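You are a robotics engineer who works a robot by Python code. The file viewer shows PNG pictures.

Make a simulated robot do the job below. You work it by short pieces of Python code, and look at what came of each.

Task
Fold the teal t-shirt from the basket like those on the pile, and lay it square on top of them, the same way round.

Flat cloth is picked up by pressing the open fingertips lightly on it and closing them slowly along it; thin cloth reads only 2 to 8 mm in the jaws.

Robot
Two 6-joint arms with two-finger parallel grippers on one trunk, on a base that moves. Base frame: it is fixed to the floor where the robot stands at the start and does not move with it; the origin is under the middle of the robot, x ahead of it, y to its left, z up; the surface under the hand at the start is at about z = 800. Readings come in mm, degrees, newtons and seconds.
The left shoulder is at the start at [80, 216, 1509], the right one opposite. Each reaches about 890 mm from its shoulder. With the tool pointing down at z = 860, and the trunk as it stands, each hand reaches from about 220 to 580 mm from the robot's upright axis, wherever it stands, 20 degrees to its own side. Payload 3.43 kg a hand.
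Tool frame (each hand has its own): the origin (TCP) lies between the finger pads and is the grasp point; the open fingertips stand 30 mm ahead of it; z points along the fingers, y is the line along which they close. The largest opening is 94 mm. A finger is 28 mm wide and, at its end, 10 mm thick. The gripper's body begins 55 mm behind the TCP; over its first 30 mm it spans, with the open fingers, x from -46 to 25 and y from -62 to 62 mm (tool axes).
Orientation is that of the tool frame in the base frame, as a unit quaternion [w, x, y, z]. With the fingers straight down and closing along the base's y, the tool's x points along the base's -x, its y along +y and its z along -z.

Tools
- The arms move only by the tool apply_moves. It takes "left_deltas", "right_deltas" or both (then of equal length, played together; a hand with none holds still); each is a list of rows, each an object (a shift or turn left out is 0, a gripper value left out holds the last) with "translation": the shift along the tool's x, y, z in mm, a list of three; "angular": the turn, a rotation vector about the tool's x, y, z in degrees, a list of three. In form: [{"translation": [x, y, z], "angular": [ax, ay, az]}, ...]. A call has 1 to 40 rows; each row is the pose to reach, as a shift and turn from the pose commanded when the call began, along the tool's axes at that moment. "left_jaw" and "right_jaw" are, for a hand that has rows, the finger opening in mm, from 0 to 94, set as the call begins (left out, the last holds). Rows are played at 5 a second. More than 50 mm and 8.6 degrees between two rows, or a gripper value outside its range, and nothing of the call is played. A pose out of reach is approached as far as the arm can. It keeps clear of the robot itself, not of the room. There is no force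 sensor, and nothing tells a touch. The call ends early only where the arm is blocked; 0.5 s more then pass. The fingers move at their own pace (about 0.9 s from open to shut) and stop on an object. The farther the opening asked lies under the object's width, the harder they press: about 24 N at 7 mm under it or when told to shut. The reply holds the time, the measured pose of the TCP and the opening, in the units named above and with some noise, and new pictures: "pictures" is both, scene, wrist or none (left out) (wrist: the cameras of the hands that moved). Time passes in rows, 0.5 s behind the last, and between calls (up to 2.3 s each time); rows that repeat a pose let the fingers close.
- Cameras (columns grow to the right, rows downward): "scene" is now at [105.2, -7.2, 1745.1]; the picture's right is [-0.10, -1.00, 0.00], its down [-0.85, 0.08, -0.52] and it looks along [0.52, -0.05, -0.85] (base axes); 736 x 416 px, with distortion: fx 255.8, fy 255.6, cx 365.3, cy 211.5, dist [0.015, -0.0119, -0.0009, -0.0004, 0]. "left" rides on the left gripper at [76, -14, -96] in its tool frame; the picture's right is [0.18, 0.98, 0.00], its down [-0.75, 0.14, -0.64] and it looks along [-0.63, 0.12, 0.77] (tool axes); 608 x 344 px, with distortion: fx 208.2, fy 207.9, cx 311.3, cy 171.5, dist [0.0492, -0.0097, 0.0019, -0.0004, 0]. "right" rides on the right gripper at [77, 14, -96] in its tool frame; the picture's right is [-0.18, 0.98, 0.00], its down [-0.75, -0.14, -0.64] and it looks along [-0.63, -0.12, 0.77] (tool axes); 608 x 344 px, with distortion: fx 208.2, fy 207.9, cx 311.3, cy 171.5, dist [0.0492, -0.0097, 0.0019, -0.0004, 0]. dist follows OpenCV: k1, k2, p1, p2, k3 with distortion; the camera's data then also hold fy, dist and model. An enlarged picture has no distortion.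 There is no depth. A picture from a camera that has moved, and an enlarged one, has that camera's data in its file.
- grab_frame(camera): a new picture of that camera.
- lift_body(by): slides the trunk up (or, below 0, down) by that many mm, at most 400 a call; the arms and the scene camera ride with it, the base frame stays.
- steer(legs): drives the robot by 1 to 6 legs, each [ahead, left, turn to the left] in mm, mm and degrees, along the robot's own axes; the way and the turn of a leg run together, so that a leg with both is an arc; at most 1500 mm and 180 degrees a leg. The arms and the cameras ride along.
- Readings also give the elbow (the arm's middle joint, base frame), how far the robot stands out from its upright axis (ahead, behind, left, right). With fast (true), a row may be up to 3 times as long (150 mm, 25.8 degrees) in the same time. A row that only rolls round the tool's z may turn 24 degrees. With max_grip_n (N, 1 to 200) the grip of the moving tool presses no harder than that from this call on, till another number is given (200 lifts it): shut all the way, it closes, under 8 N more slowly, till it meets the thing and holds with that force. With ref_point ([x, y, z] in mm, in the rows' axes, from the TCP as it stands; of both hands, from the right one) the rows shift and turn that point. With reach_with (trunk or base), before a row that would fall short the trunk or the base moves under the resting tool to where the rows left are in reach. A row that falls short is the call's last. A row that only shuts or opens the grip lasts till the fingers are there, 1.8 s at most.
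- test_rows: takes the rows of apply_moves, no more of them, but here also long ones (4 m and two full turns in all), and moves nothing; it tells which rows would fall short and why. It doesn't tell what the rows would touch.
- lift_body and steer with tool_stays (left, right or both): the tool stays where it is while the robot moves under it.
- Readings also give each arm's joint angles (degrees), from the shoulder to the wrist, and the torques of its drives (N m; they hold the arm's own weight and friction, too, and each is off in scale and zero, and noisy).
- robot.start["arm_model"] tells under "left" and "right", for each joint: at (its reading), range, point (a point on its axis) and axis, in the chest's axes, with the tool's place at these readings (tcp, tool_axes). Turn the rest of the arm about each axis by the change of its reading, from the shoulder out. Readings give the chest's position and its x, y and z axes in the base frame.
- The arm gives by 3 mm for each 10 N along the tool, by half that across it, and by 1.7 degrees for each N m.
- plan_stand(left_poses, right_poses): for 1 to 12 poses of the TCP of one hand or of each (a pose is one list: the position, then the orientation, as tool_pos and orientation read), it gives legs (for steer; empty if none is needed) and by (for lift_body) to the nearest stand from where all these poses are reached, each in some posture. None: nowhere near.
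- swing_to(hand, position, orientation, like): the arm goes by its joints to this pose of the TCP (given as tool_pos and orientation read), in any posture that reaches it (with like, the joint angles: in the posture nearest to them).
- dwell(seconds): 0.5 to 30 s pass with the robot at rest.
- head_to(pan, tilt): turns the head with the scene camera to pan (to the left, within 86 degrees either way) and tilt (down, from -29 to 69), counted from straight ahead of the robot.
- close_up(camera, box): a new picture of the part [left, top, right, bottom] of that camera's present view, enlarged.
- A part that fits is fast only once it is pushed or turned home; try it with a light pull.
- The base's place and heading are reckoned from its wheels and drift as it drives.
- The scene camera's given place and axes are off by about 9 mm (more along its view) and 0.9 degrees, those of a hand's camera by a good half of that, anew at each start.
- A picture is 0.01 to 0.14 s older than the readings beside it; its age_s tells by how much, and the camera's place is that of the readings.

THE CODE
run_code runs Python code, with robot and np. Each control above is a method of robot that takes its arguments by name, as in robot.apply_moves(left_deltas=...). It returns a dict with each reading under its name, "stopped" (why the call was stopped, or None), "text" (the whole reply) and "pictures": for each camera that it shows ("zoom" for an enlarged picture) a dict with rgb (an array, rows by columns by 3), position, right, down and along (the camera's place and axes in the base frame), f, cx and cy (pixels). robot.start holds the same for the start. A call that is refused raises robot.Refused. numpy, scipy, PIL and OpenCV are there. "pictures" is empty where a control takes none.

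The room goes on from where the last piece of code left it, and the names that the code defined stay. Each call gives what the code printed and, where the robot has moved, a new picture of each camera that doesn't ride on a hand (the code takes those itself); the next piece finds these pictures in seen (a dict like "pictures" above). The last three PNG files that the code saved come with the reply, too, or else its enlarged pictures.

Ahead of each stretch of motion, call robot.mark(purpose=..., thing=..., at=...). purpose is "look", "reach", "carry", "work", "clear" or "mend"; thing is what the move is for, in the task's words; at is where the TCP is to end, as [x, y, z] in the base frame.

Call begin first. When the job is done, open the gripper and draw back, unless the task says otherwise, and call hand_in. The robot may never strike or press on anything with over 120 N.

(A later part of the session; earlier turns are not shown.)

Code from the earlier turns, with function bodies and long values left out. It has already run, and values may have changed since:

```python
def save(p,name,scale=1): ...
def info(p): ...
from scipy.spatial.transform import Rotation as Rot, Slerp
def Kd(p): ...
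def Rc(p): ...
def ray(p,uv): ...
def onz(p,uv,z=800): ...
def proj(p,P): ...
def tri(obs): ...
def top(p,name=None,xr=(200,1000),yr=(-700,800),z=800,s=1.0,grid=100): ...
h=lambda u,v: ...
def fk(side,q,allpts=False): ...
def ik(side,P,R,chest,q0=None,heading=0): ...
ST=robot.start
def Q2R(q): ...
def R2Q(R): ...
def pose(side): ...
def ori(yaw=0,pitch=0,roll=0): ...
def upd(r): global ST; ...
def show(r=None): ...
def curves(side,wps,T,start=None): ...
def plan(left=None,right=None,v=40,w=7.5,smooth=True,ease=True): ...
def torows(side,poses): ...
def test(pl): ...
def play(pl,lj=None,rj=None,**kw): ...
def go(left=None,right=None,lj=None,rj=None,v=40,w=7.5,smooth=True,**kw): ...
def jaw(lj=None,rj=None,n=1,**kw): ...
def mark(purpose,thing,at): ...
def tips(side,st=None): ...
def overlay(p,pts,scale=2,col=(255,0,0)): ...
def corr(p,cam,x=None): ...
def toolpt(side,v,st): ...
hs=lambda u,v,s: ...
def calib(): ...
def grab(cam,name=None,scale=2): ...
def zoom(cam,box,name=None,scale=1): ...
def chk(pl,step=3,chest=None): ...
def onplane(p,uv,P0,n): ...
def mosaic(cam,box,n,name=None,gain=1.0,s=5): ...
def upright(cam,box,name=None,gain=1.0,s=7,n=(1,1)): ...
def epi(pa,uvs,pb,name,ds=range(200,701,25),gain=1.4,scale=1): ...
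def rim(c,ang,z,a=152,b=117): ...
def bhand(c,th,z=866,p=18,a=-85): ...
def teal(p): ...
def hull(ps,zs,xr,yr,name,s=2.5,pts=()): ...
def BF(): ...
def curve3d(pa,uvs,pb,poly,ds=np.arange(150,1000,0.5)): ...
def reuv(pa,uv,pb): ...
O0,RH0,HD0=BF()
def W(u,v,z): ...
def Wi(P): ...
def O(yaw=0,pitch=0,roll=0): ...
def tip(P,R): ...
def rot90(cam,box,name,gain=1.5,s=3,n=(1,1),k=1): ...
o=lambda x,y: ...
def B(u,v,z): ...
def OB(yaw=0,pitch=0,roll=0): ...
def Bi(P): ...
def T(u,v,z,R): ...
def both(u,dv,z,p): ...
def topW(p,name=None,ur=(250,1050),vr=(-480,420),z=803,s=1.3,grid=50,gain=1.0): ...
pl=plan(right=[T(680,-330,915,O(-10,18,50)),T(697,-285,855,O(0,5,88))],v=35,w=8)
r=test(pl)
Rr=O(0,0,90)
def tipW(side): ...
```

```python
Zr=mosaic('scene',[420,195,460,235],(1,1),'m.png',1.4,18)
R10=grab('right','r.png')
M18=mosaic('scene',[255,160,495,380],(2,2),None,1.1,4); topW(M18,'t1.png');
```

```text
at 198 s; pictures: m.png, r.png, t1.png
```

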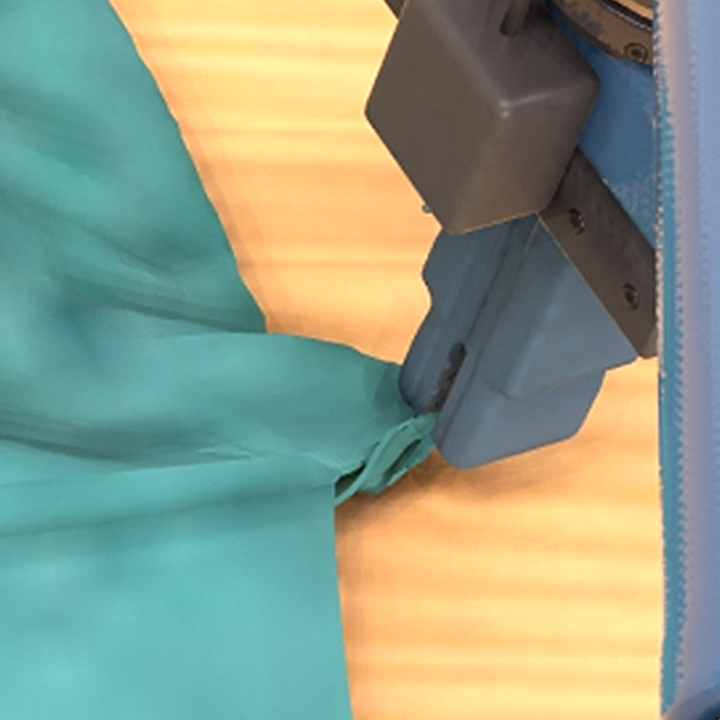

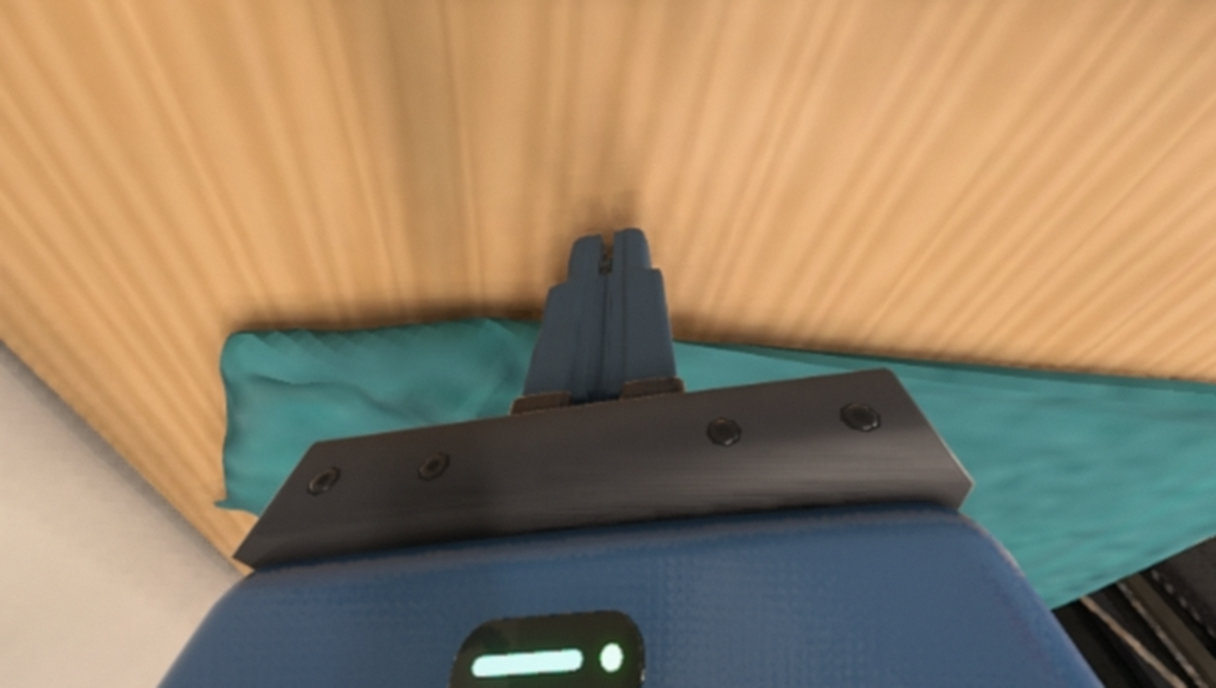

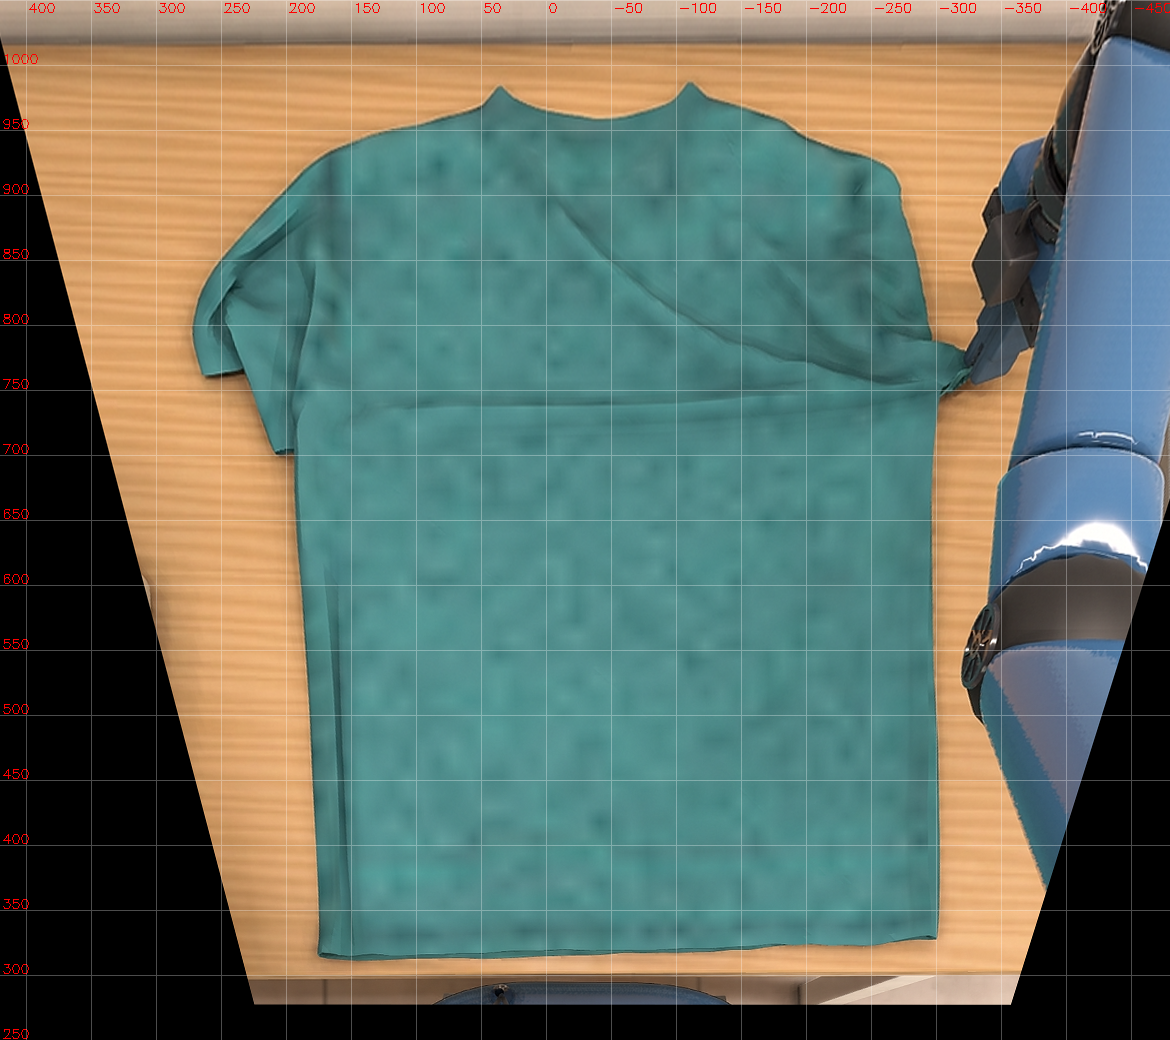

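```python
mark('mend','teal t-shirt',W(640,-380,930))
go(right=[T(712,-306,812,O(0,0,92))],v=20); jaw(rj=26)
pl=plan(right=[T(708,-318,840,O(0,3,90)),T(620,-370,915,O(-10,20,45))],v=38,w=8); r=test(pl); play(pl)
M18=mosaic('scene',[255,160,495,380],(2,2),None,1.1,4); topW(M18,'t1.png')
def stance(u,v,hdg,z=None):
    c=W(u,v,ST['chest position'][2] if z is None else z); return c,HD0+hdg
def emul(st,side,poses):
    """poses as they would be relative to the present chest"""
    c,hd=st; Rn=Rot.from_euler('z',BF()[2]-hd,degrees=True).as_matrix(); c0=np.array(ST['chest position'])
    return [(c0+Rn@(P-c),Rn@R) for P,R in poses]
def iks(st,side,poses,q=None):
    q=q or ST[side+'_joint angles']
    for P,R in poses:
        q,e,el=ik(side,P,R,st[0],q,st[1]); print(side,Wi(tip(P,R)).round(),q,e,'elbow',Wi(el).round())
st=stance(80,-45,-28)
far=[T(840,-280,803,O(-35,25,0)),T(830,-215,930,O(-75,72,90)),T(810,-350,803,O(-40,35,0)),T(820,-180,1030,O(-30,45,0)),T(820,70,830,O(-5,15,0))]
near=[T(345,-285,803,O(0,0,0)),T(340,-182,895,O(0,12,0)),T(340,-80,820,O(0,5,0))]
iks(st,'left',far); iks(st,'right',near)
for roll in(0,180,90,-90):
    near=[T(345,-285,803,O(0,0,roll)),T(340,-182,895,O(0,12,roll)),T(340,-80,820,O(0,5,roll))]
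    print(roll,robot.test_rows(right_deltas=torows('right',emul(st,'right',near)))['text'])
```

```text
9 rows: every row is in reach
left [ 840. -280.  803.] [ -5.1  47.3   0.   38.5   0.9 -60.9  -2.1] 0.0 elbow [ 496.  -51. 1076.]
left [ 830. -215.  930.] [ 16.4  29.7   0.   67.7  66.9 -67.5  16.4] 0.0 elbow [460.  65. 998.]
left [ 810. -350.  803.] [-11.2  42.7   0.   43.6   0.6 -51.3  -1. ] 0.0 elbow [ 463.  -64. 1053.]
left [ 820. -180. 1030.] [  2.2  30.8   0.  103.2   3.  -89.1  -3. ] 0.0 elbow [ 447.   13. 1002.]
left [820.  70. 830.] [ 24.3  26.9   0.   82.3   0.3 -94.2  -1.3] 0.0 elbow [448.  95. 988.]
right [ 345. -285.  803.] [ -25.6   -7.3    0.   123.2    0.  -115.    -2.4] 4.0 elbow [  40. -273.  930.]
right [ 340. -182.  895.] [ -48.5   -9.3    0.   140.3   -4.8 -115.    17.8] 19.0 elbow [  28. -281.  931.]
right [340. -80. 820.] [-6.350e+01 -1.000e-01  0.000e+00  1.192e+02 -3.200e+00 -1.150e+02
  3.400e+01] 0.1 elbow [  79. -251.  932.]
0 right hand would fall short: row 1, 2, 3 (row 1: joint 5 at its end (1 is at the shoulder); short by 203.0 mm and 14.0 degrees; no clear posture reaches the last pose from here; it does with the base 0.0 mm ahead and 100.0 to the left; it does with the tool turned by [13.0, 8.0, 1.0] degrees about the base axes; with reach_with the robot looks for a place from which the rows are in reach)
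180 right hand would fall short: row 1, 2, 3 (row 1: joint 5 at its end (1 is at the shoulder); short by 114.0 mm and 64.0 degrees; no clear posture reaches the last pose from here; it does with the base 0.0 mm ahead and 100.0 to the left; it does with the tool turned by [13.0, 8.0, 1.0] degrees about the base axes; with reach_with the robot looks for a place from which the rows are in reach)
90 right hand would fall short: row 1, 2, 3 (row 1: joint 5 at its end (1 is at the shoulder); short by 93.0 mm and 26.0 degrees; no clear posture reaches the last pose from here; it does with the base 0.0 mm ahead and 100.0 to the left; it does with the tool turned by [13.0, 8.0, 1.0] degrees about the base axes; with reach_with the robot looks for a place from which the rows are in reach)
-90 right hand would fall short: row 1, 2, 3 (row 1: joint 5 at its end (1 is at the shoulder); short by 193.0 mm and 61.0 degrees; no clear posture reaches the last pose from here; it does with the base 0.0 mm ahead and 100.0 to the left; it does with the tool turned by [13.0, 8.0, 1.0] degrees about the base axes; with reach_with the robot looks for a place from which the rows are in reach)
at 203 s; pictures: scene, t1.png
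```

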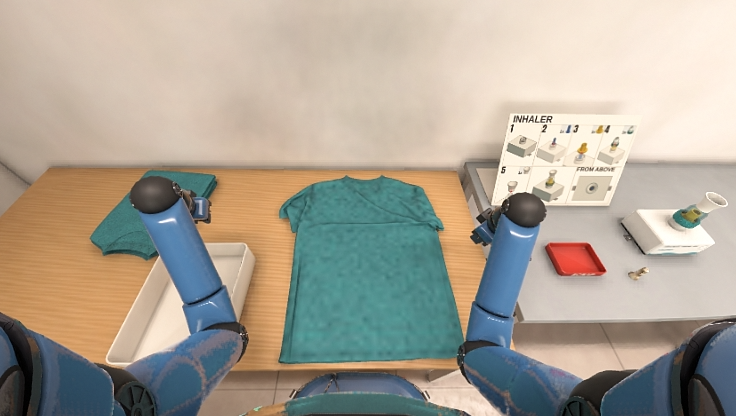

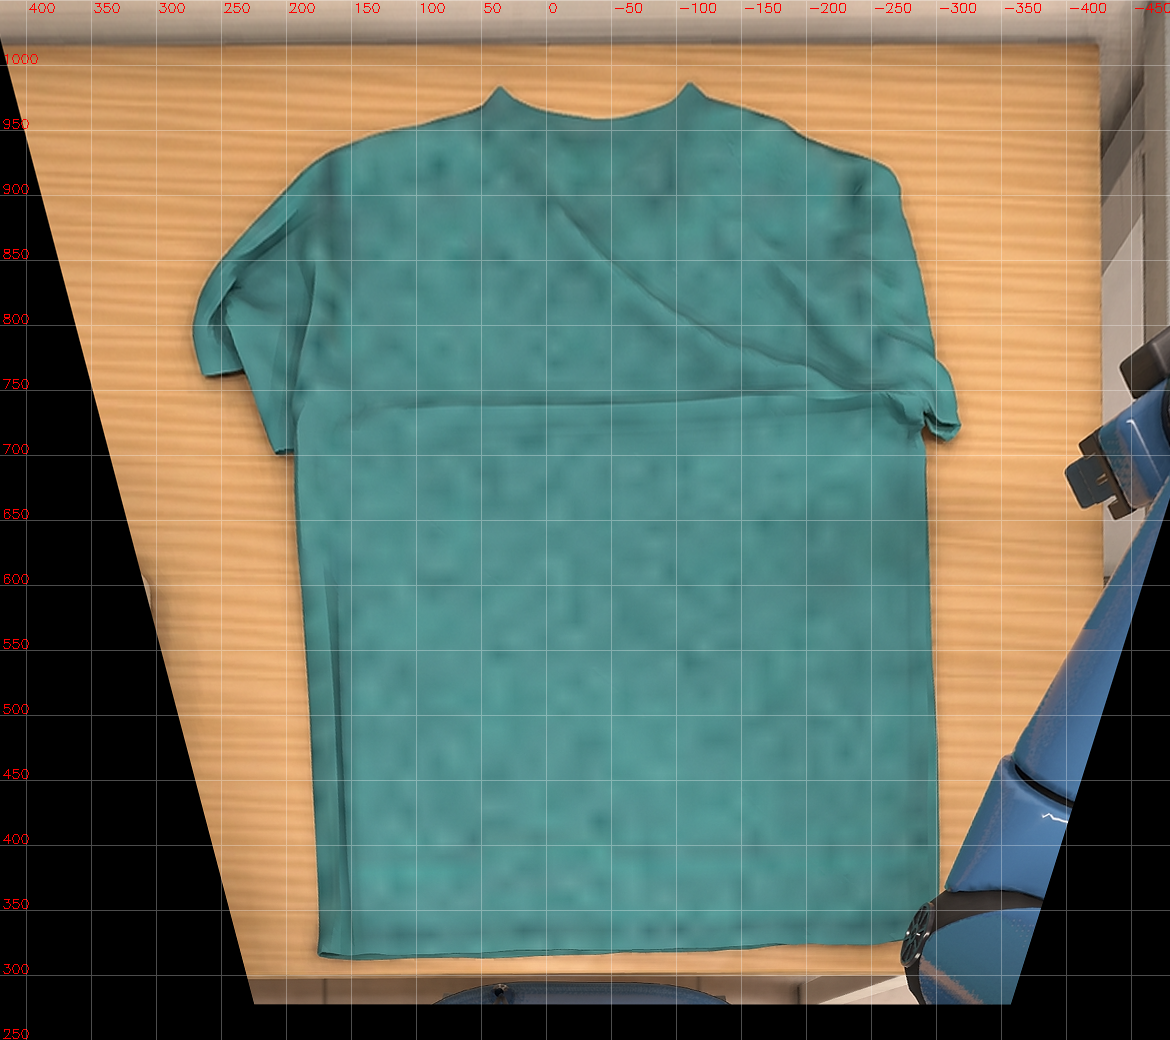

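```python
def tst(st,side,poses):
    return robot.test_rows(**{side+'_deltas':torows(side,emul(st,side,poses))})['text'][:330]
for s_ in[(80,-45,-28,1294),(70,-45,-22,1294),(70,-45,-22,1330),(60,-45,-30,1330),(85,-30,-15,1294)]:
    st=stance(*s_)
    near=[T(420,-300,900,O(0,28,0)),T(345,-285,803,O(0,16,0)),T(335,-250,865,O(0,24,0)),T(335,-182,890,O(5,26,0)),T(335,-110,865,O(10,22,0)),T(335,-80,820,O(15,15,0))]
    print(s_,tst(st,'right',near))
    print('   far',tst(st,'left',far))
```

```text
(80, -45, -28, 1294) right hand would fall short: row 5, 6 (row 5: the arm would meet the robot's body; short by 15.0 mm and 1.0 degrees; no clear posture reaches the last pose from here; it does with the base 0.0 mm ahead and 100.0 to the left; it does with the tool turned by [-1.0, 15.0, 3.0] degrees about the base axes; with reach_with the robot 
   far every row is in reach
(70, -45, -22, 1294) right hand would fall short: row 6 (row 6: the arm would meet the robot's body; short by 13.0 mm and 2.0 degrees; the last pose is in reach with the trunk moved by 50.0 mm; with reach_with the robot looks for a place from which the rows are in reach)
   far left hand would fall short: row 1 (row 1: the arm is stretched; short by 11.0 mm and 1.0 degrees; another posture of the arm reaches the last pose; with reach_with the robot looks for a place from which the rows are in reach)
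(70, -45, -22, 1330) every row is in reach
   far left hand would fall short: row 1, 2, 3 (row 1: the arm is stretched; short by 31.0 mm and 2.0 degrees; another posture of the arm reaches the last pose; with reach_with the robot looks for a place from which the rows are in reach)
(60, -45, -30, 1330) right hand would fall short: row 5, 6 (row 5: the arm would meet the robot's body; short by 5.0 mm and 0.0 degrees; no clear posture reaches the last pose from here; it does with the base 0.0 mm ahead and 100.0 to the left; it does with the tool turned by [-1.0, 15.0, 3.0] degrees about the base axes; with reach_with the robot l
   far left hand would fall short: row 1 (row 1: the arm is stretched; short by 5.0 mm and 0.0 degrees; another posture of the arm reaches the last pose; with reach_with the robot looks for a place from which the rows are in reach)
(85, -30, -15, 1294) right hand would fall short: row 3, 4, 5 (row 3: joint 3 at its end (1 is at the shoulder); short by 17.0 mm and 2.0 degrees; another posture of the arm reaches the last pose; with reach_with the robot looks for a place from which the rows are in reach)
   far left hand would fall short: row 1, 2, 3 (row 1: the arm is stretched; short by 39.0 mm and 2.0 degrees; another posture of the arm reaches the last pose; with reach_with the robot looks for a place from which the rows are in reach)
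at 203 s; pictures: scene
```

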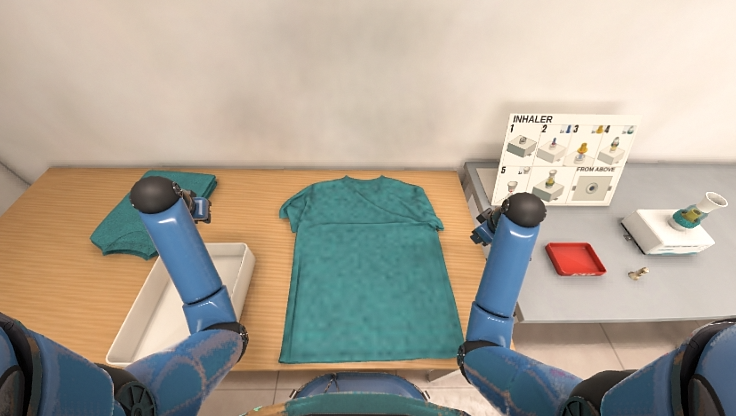

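```python
def pinch(spec,zc=801):
    """spec: side -> (u,v,R,opening,shift): fingertips down at (u,v), then close while the TCP shifts by shift*y_tool"""
    rows={}; kw={}
    for s,(u,v,R,op,sh) in spec.items():
        P=T(u,v,zc,R)[0]; rows[s]=[(P+R[:,1]*sh*f,R) for f in(.45,.9,1,1,1)]; kw['lj' if s=='left' else 'rj']=0
    for s in rows:
        d=pose(s)[0][2]-rows[s][0][0][2]
        rows[s]=[(P+[0,0,max(0,min(d,4))],R) for P,R in rows[s]]
    play(rows,**kw)
Rr=O(5,15,0)
pl=plan(right=[T(780,-300,890,O(0,20,12)),T(838,-277,835,Rr),T(838,-277,803,Rr)],v=[40,30,14],w=8); r=test(pl)
lift=[T(836,-252,850,O(0,22,8)),T(832,-232,905,O(-28,45,48)),T(830,-215,945,O(-58,72,90))]
print(robot.test_rows(right_deltas=torows('right',[T(838,-277,803,Rr)]+lift))['text'])
if 'every row' in r['text']:
    mark('reach','teal t-shirt',W(838,-277,830)); play(pl,rj=44); print(tipW('right'),ST['chest position'])
    zoom('right',[200,40,420,190],'z.png',2)
```

```text
11 rows: every row is in reach
every row is in reach
[ 837.8 -276.8  808.2] [127.1, -511.9, 1293.6]
at 206 s; pictures: scene, z.png
```

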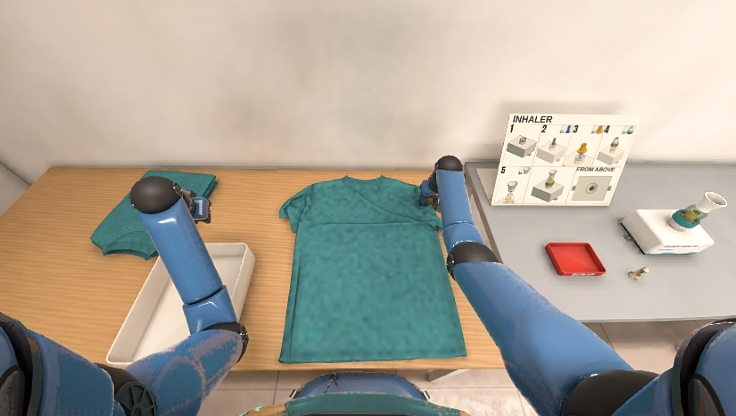

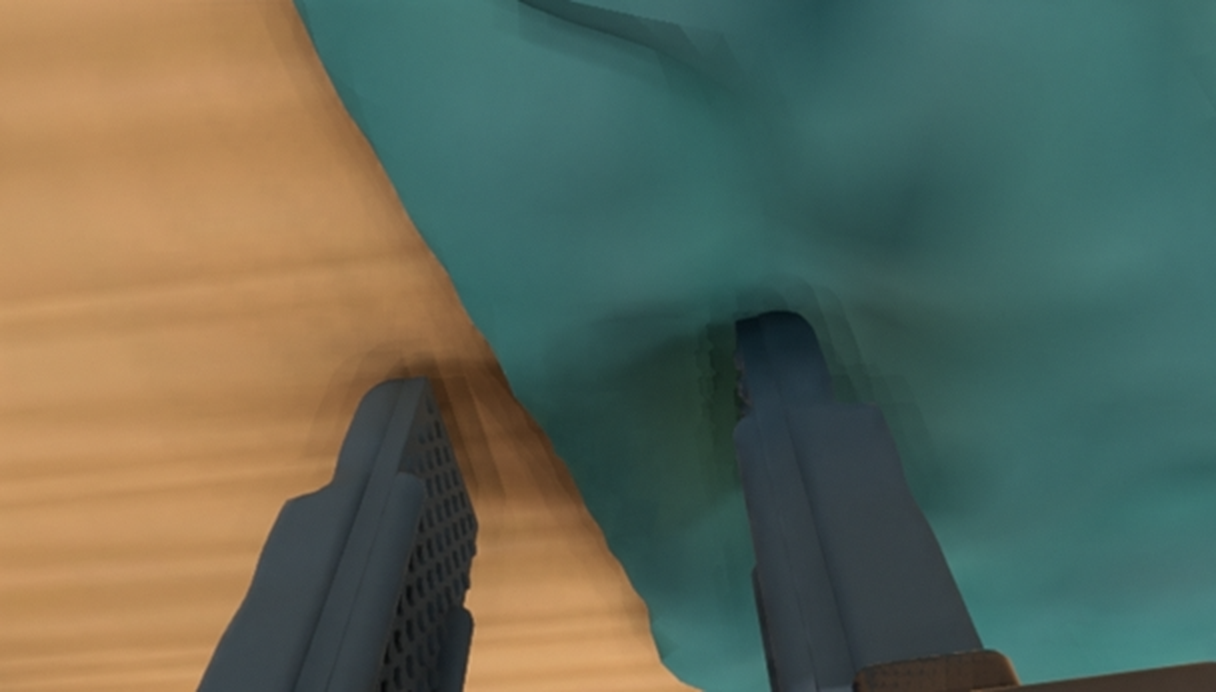

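```python
def close(left=None,right=None,up=0):
    """close while the TCP shifts along y_tool by the given mm, so that one finger stands still"""
    rows={}
    for s,sh in(('left',left),('right',right)):
        if sh is None: continue
        P,R=pose(s); rows[s]=[(P+R[:,1]*sh*f+[0,0,up],R) for f in(.45,.9,1,1,1)]
    return play(rows,lj=0,rj=0)
close(right=17,up=1); print(tipW('right'),ST['right_opening'])
mark('work','teal t-shirt',lift[-1][0])
lift=[T(836,-246,850,O(0,22,8)),T(832,-228,905,O(-28,45,48)),T(830,-212,945,O(-58,72,90))]
go(right=lift,v=25,w=8); show()
R10=grab('right','r.png'); M17=mosaic('scene',[300,130,480,290],(2,1),'m.png',1.15,6)
```

```text
[ 837.8 -260.6  807.5] 3.8
left [617.4, -45.7, 987.3] open 19.7 q [26.7, 18.3, 0.0, 118.8, -0.8, -109.0, -18.6] tq [-0.35, 12.91, -0.81, 6.09, 0.06, 0.53, -0.08] elb [323.5, -216.3, 961.2]
right [843.7, -622.8, 950.5] open 3.3 q [-23.5, 37.6, 0.0, 56.3, -71.3, -82.4, -6.5] tq [-0.05, 12.48, -0.07, 7.62, -1.21, 0.26, -0.1] elb [445.2, -608.7, 1028.7]
t 209.9 chest [129.1, -512.6, 1294.4] base [128.3, -513.5, 3.7] head [0.1, 52.1]
at 211 s; pictures: scene, r.png, m.png
```

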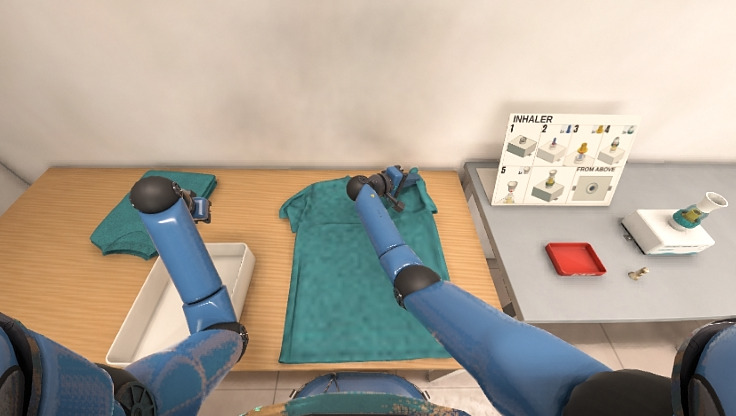

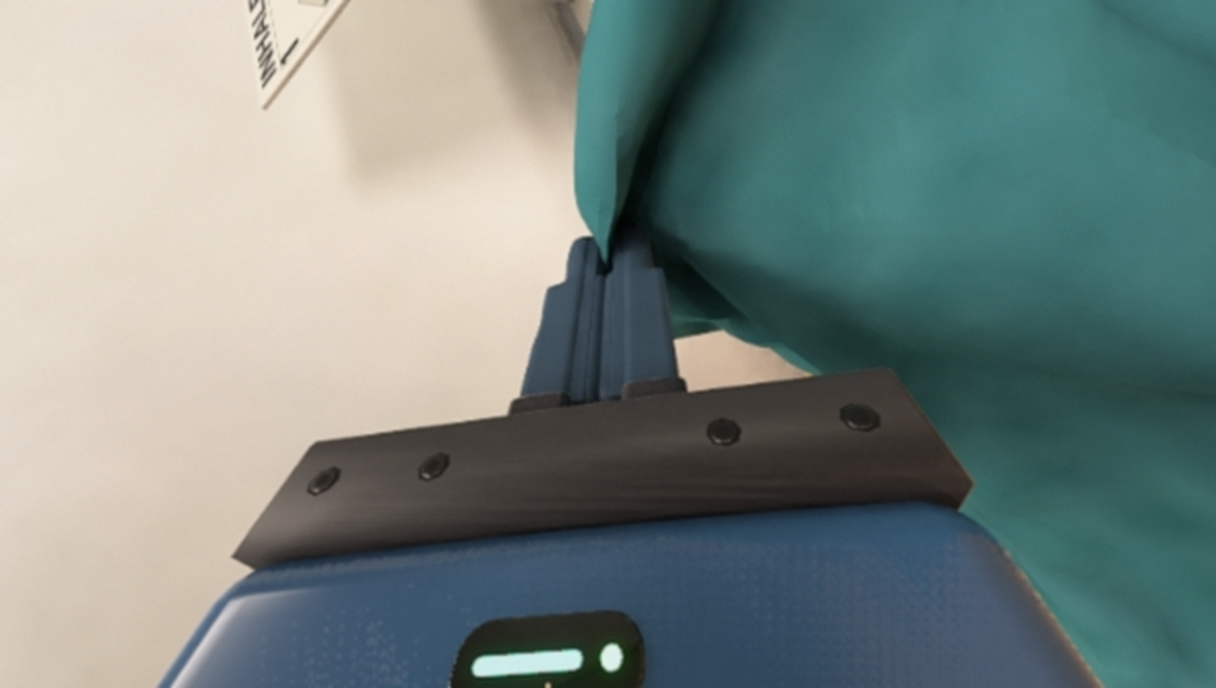

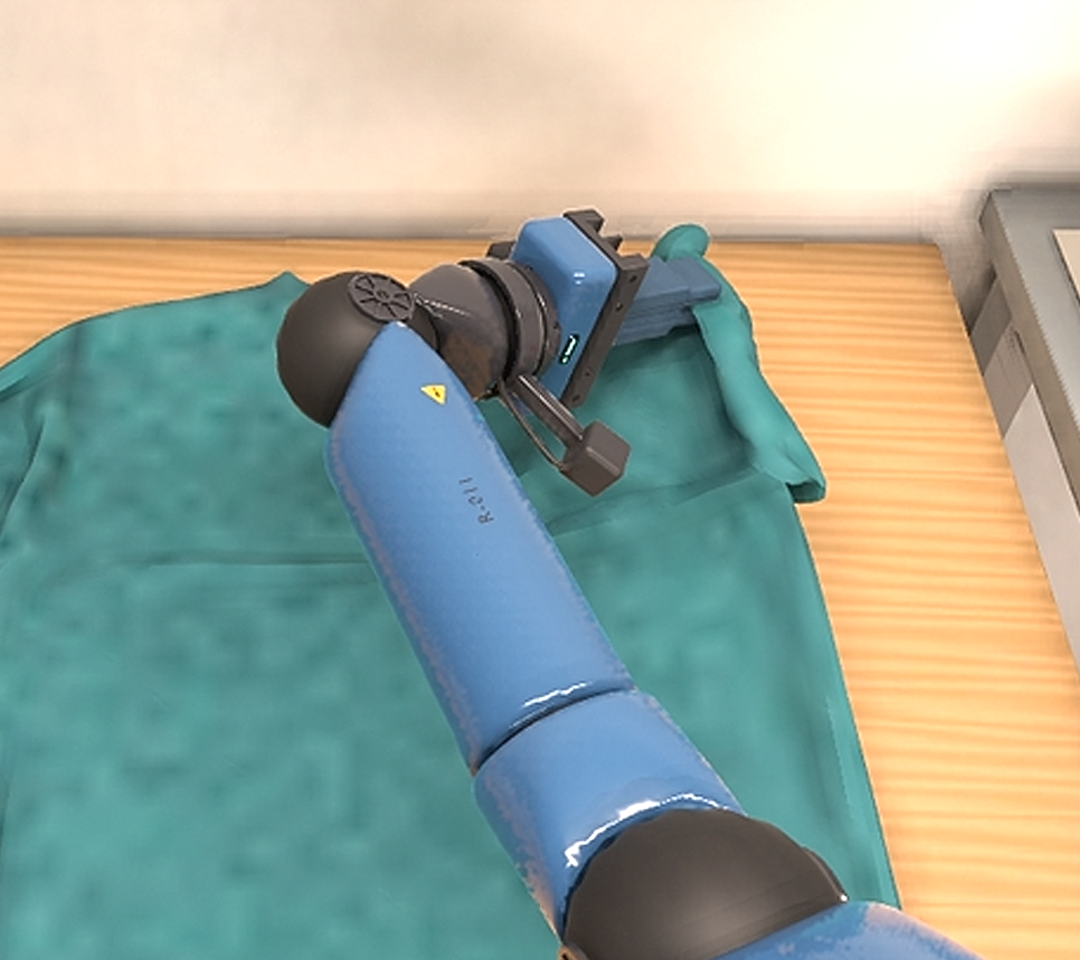

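```python
down=[T(832,-200,925,O(-58,72,90)),T(835,-150,868,O(-48,62,75)),T(838,-105,835,O(-38,50,60))]
pl=plan(right=down,v=20,w=6); chk(pl,3); r=test(pl)
if 'every row' in r['text']:
    play(pl); show()
    R10=grab('right','r.png'); M17=mosaic('scene',[300,150,480,290],(2,1),'m.png',1.15,6)
```

```text
right 0 [ 845. -617.  943.] [-23.7  38.2   0.   53.7 -71.6 -82.4  -4.5] 0.0 [ 447. -606. 1033.]
right 3 [ 844. -583.  900.] [-25.6  38.5   0.   49.3 -65.4 -77.9   5.8] 0.0 [ 445. -598. 1034.]
right 6 [ 843. -545.  866.] [-26.5  37.8   0.   50.  -54.3 -72.2  12.3] 0.0 [ 440. -596. 1031.]
right 8 [ 843. -525.  854.] [-26.5  37.7   0.   51.  -47.4 -69.7  13.8] 0.0 [ 439. -597. 1031.]
9 rows: every row is in reach
left [617.3, -45.6, 987.2] open 19.7 q [26.7, 18.3, 0.0, 118.8, -0.8, -109.0, -18.6] tq [-0.4, 12.79, -0.85, 5.97, 0.05, 0.53, -0.12] elb [323.5, -216.3, 961.2]
right [842.5, -523.6, 854.0] open 3.4 q [-26.8, 37.8, 0.0, 51.0, -47.2, -69.6, 13.7] tq [-0.45, 12.44, 0.01, 7.28, -0.72, 0.26, -0.01] elb [439.8, -595.9, 1032.2]
t 212.9 chest [129.0, -512.5, 1294.4] base [128.3, -513.5, 3.7] head [0.1, 52.1]
at 213 s; pictures: scene, r.png, m.png
```

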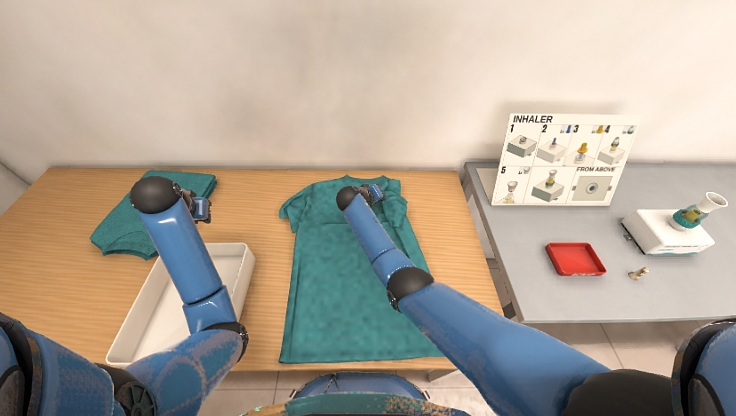

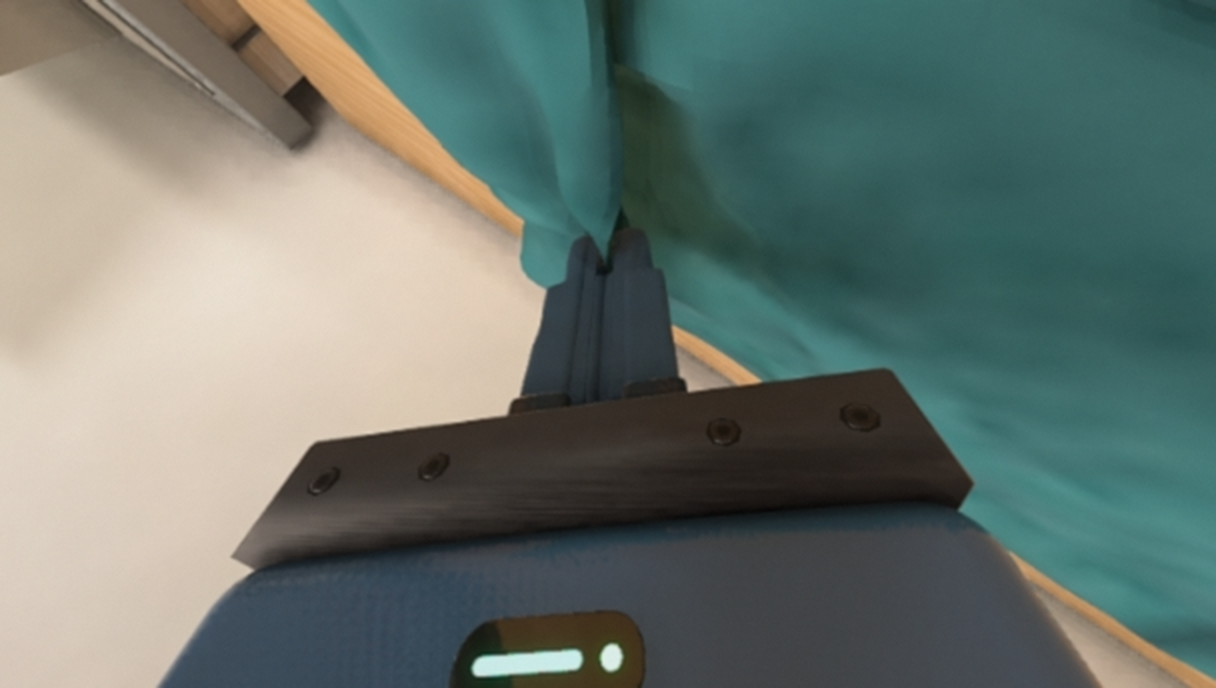

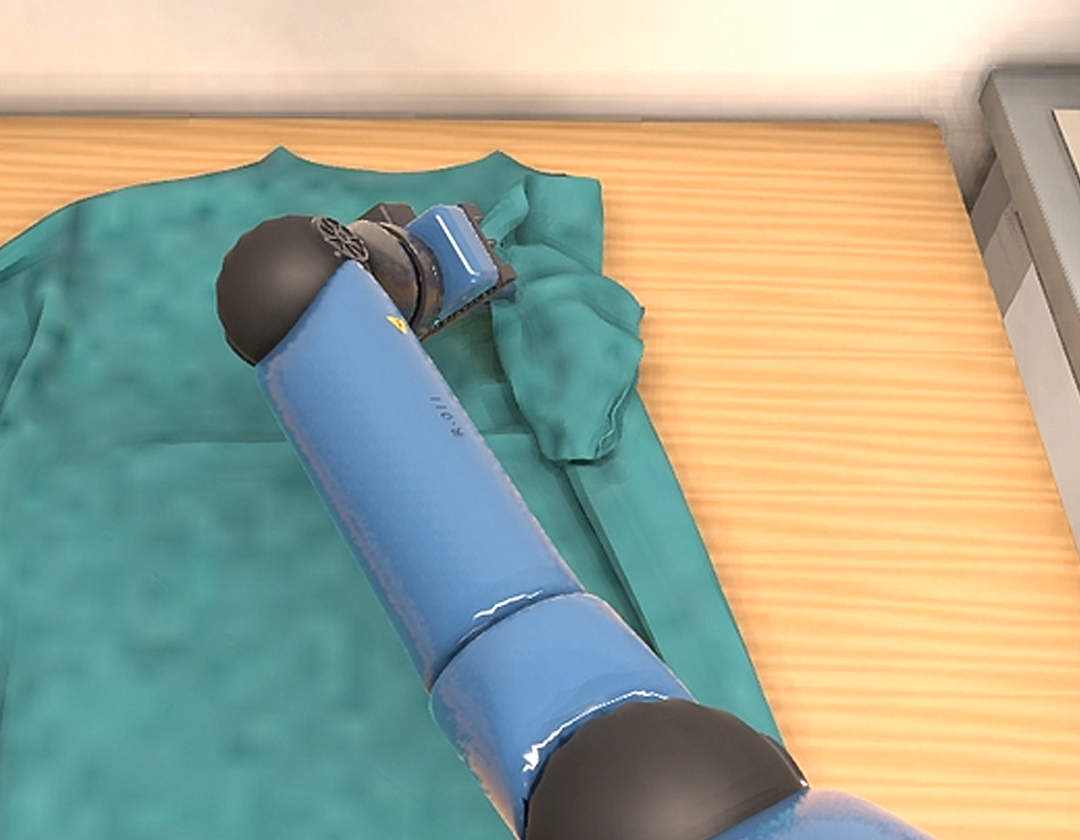

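```python
mark('clear','teal t-shirt',W(720,-300,930))
jaw(rj=22); P,R=pose('right')
pl=plan(right=[(P-28*R[:,2]+[0,0,12],R),T(790,-130,925,O(-25,42,40)),T(720,-290,905,O(0,22,30))],v=[22,38,40],w=8); r=test(pl); play(pl); show()
R10=grab('right','r.png'); M18=mosaic('scene',[255,160,495,380],(2,2),'m.png',1.1,4.5); topW(M18,'t1.png');
```

```text
10 rows: every row is in reach
left [617.3, -45.6, 987.3] open 19.7 q [26.7, 18.3, 0.0, 118.8, -0.8, -109.0, -18.6] tq [-0.48, 12.78, -0.98, 6.1, -0.01, 0.56, -0.12] elb [323.5, -216.3, 961.2]
right [747.0, -732.9, 934.4] open 21.4 q [5.4, 21.7, 0.0, 103.6, 2.3, -103.3, -34.8] tq [-1.08, 9.47, 0.3, 6.23, -0.03, 0.41, 0.09] elb [387.2, -724.2, 970.3]
t 216.4 chest [129.0, -512.6, 1294.4] base [128.3, -513.5, 3.7] head [0.1, 52.1]
at 216 s; pictures: scene, r.png, m.png, t1.png
```

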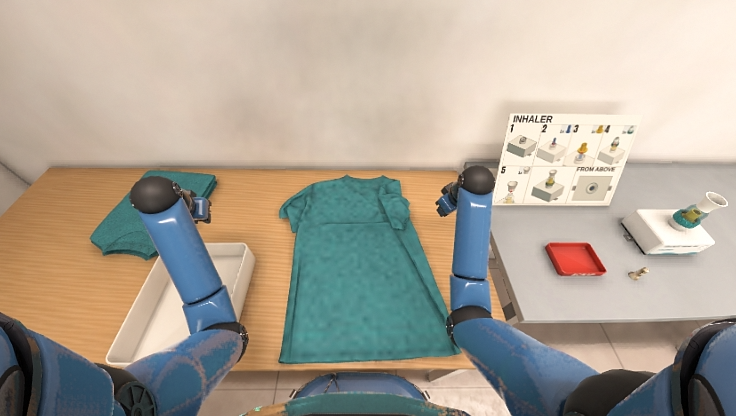

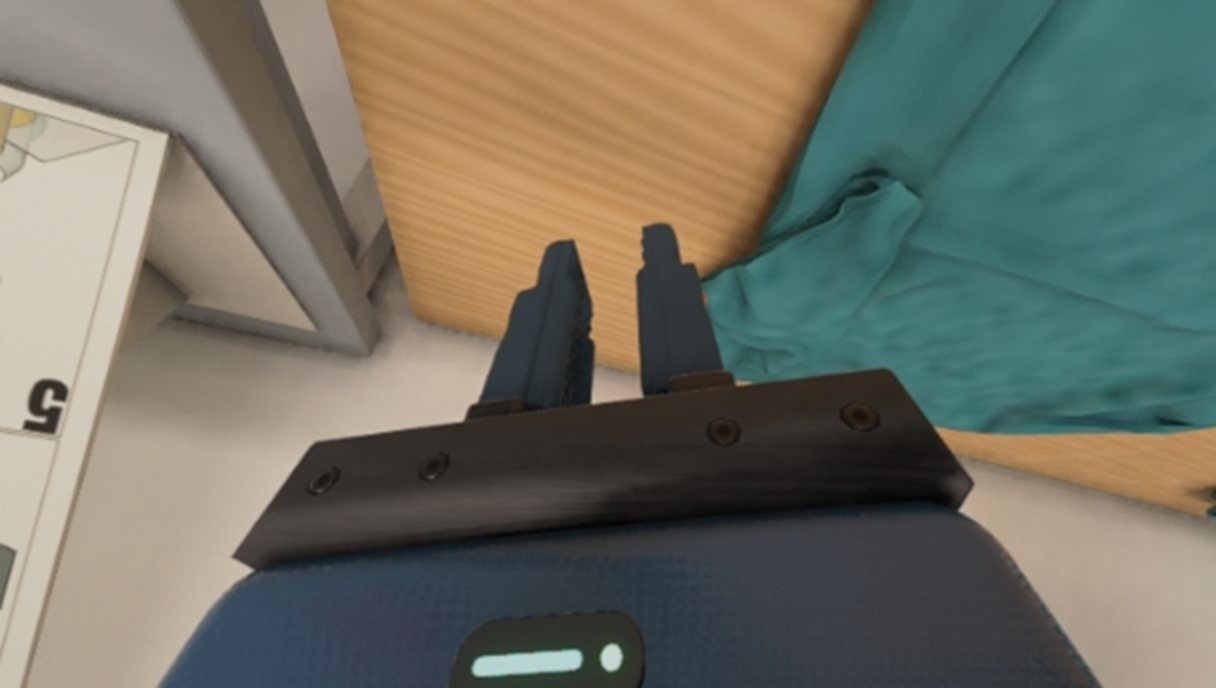

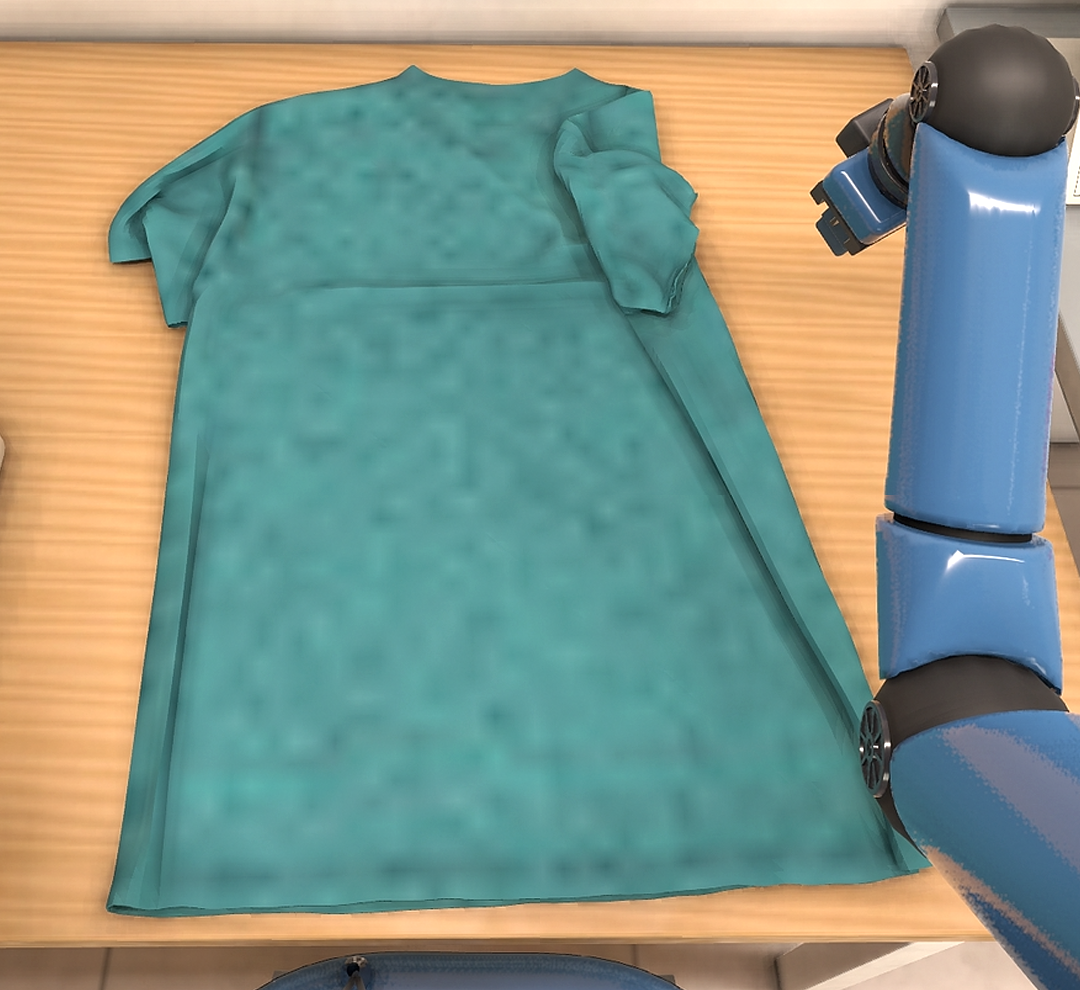

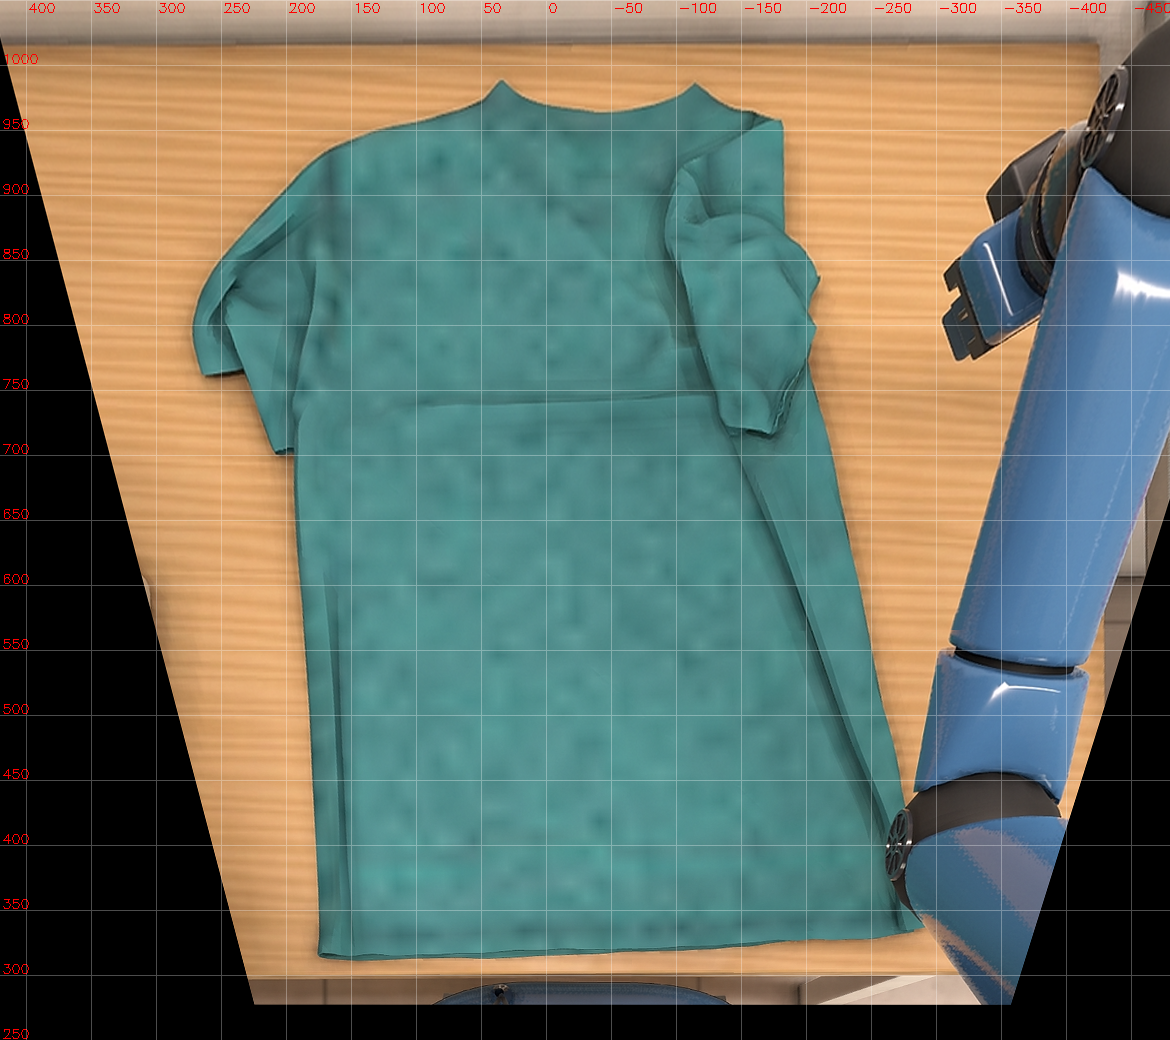

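```python
show()
M=mosaic('scene',[255,160,495,380],(2,2),None,1.1,4); topW(M,'t1.png')
p=grab('scene','s.png')
```

```text
left [617.3, -45.6, 987.3] open 19.7 q [26.7, 18.3, 0.0, 118.8, -0.8, -109.0, -18.6] tq [-0.48, 12.78, -0.98, 6.1, -0.01, 0.56, -0.12] elb [323.5, -216.3, 961.2]
right [747.0, -732.9, 934.4] open 21.4 q [5.4, 21.7, 0.0, 103.6, 2.3, -103.3, -34.8] tq [-1.08, 9.47, 0.3, 6.23, -0.03, 0.41, 0.09] elb [387.2, -724.2, 970.3]
t 216.4 chest [129.0, -512.6, 1294.4] base [128.3, -513.5, 3.7] head [0.1, 52.1]
at 216 s; pictures: t1.png, s.png
```

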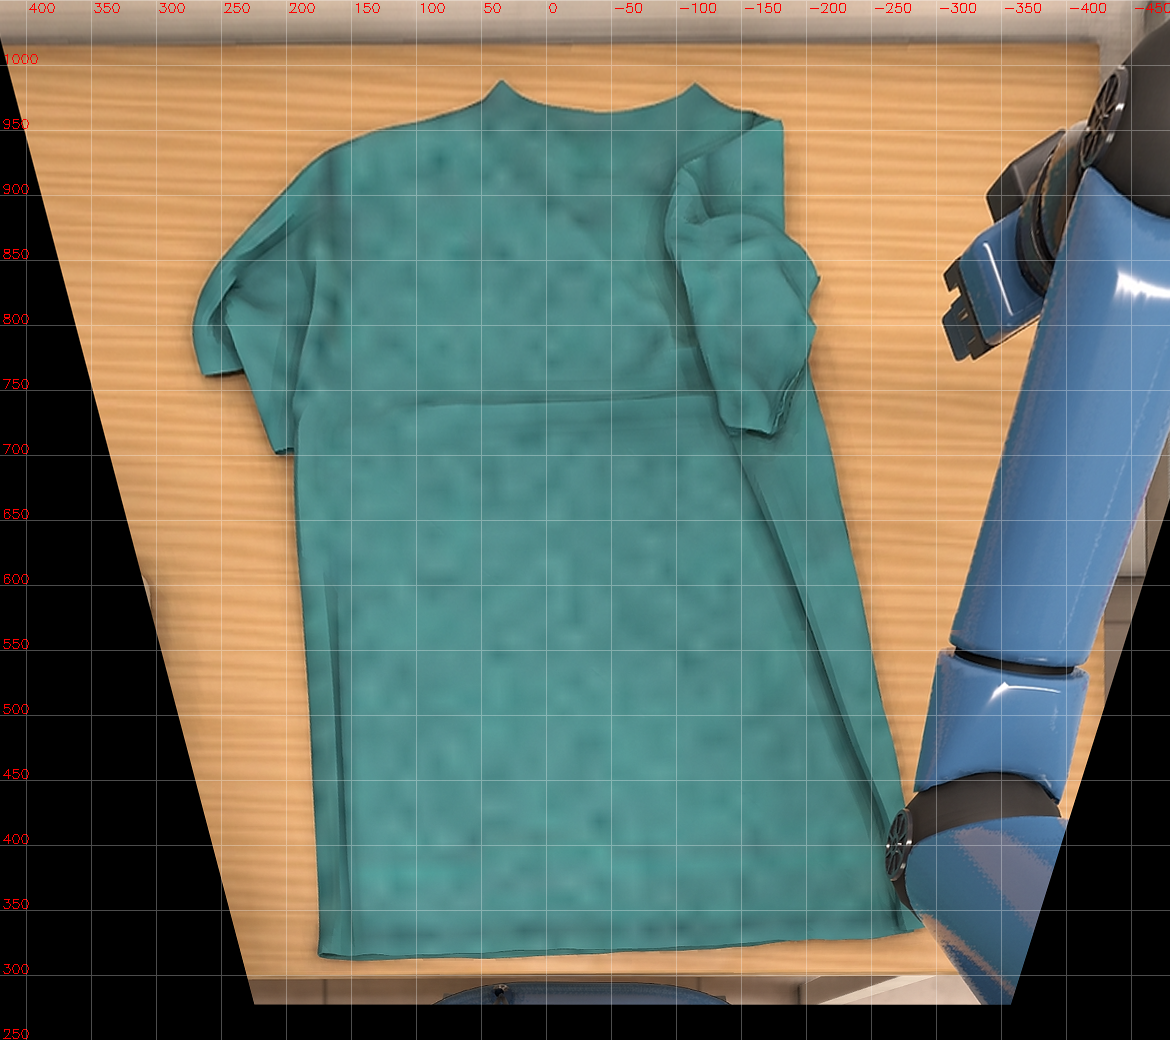

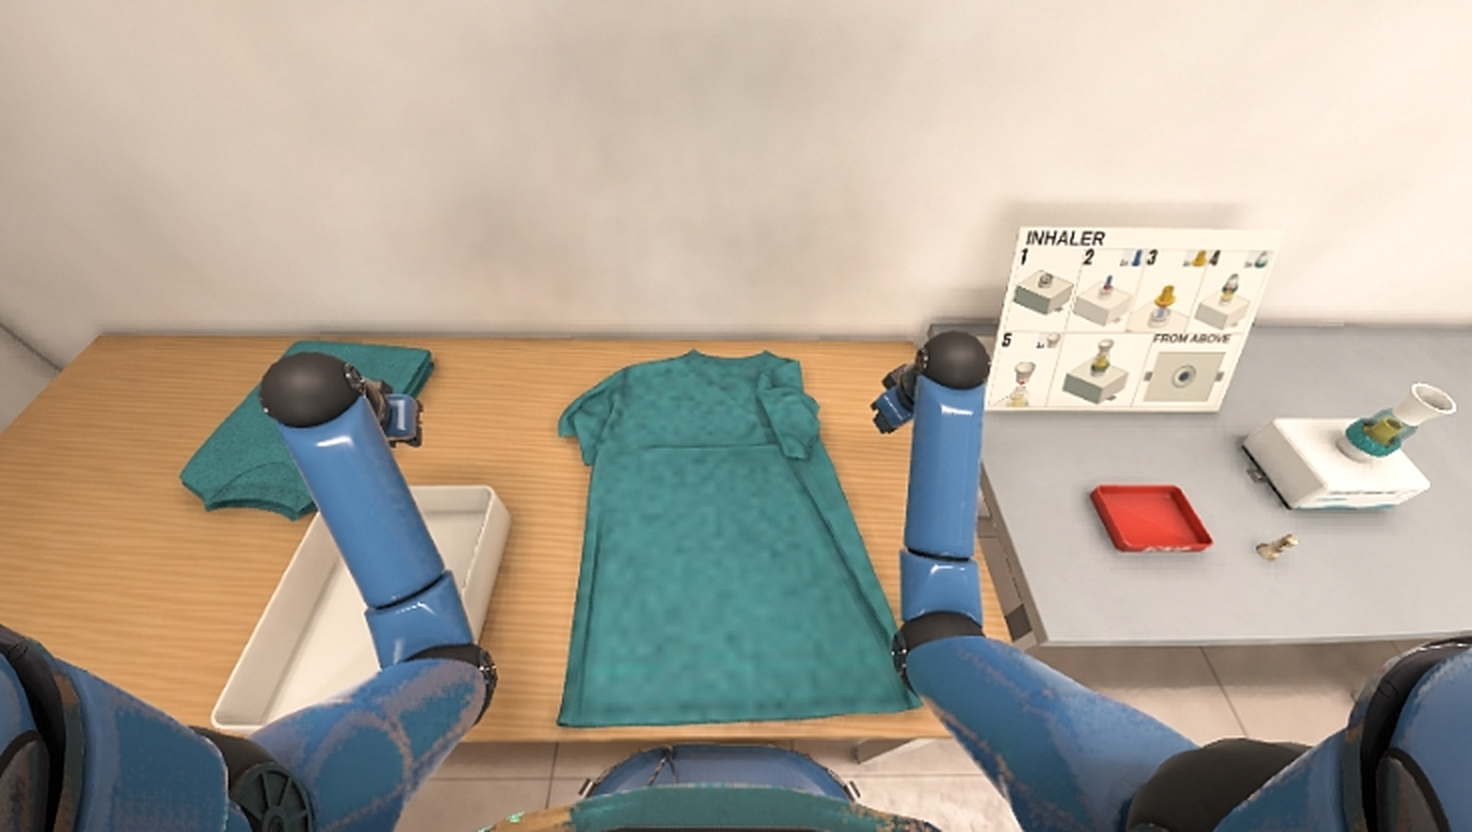

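```python
M1=mosaic('scene',[370,165,430,245],(1,1),'z1.png',1.2,12)
pr=grab('right','r.png'); pl_=grab('left','l.png')
```

```text
at 216 s; pictures: z1.png, r.png, l.png
```

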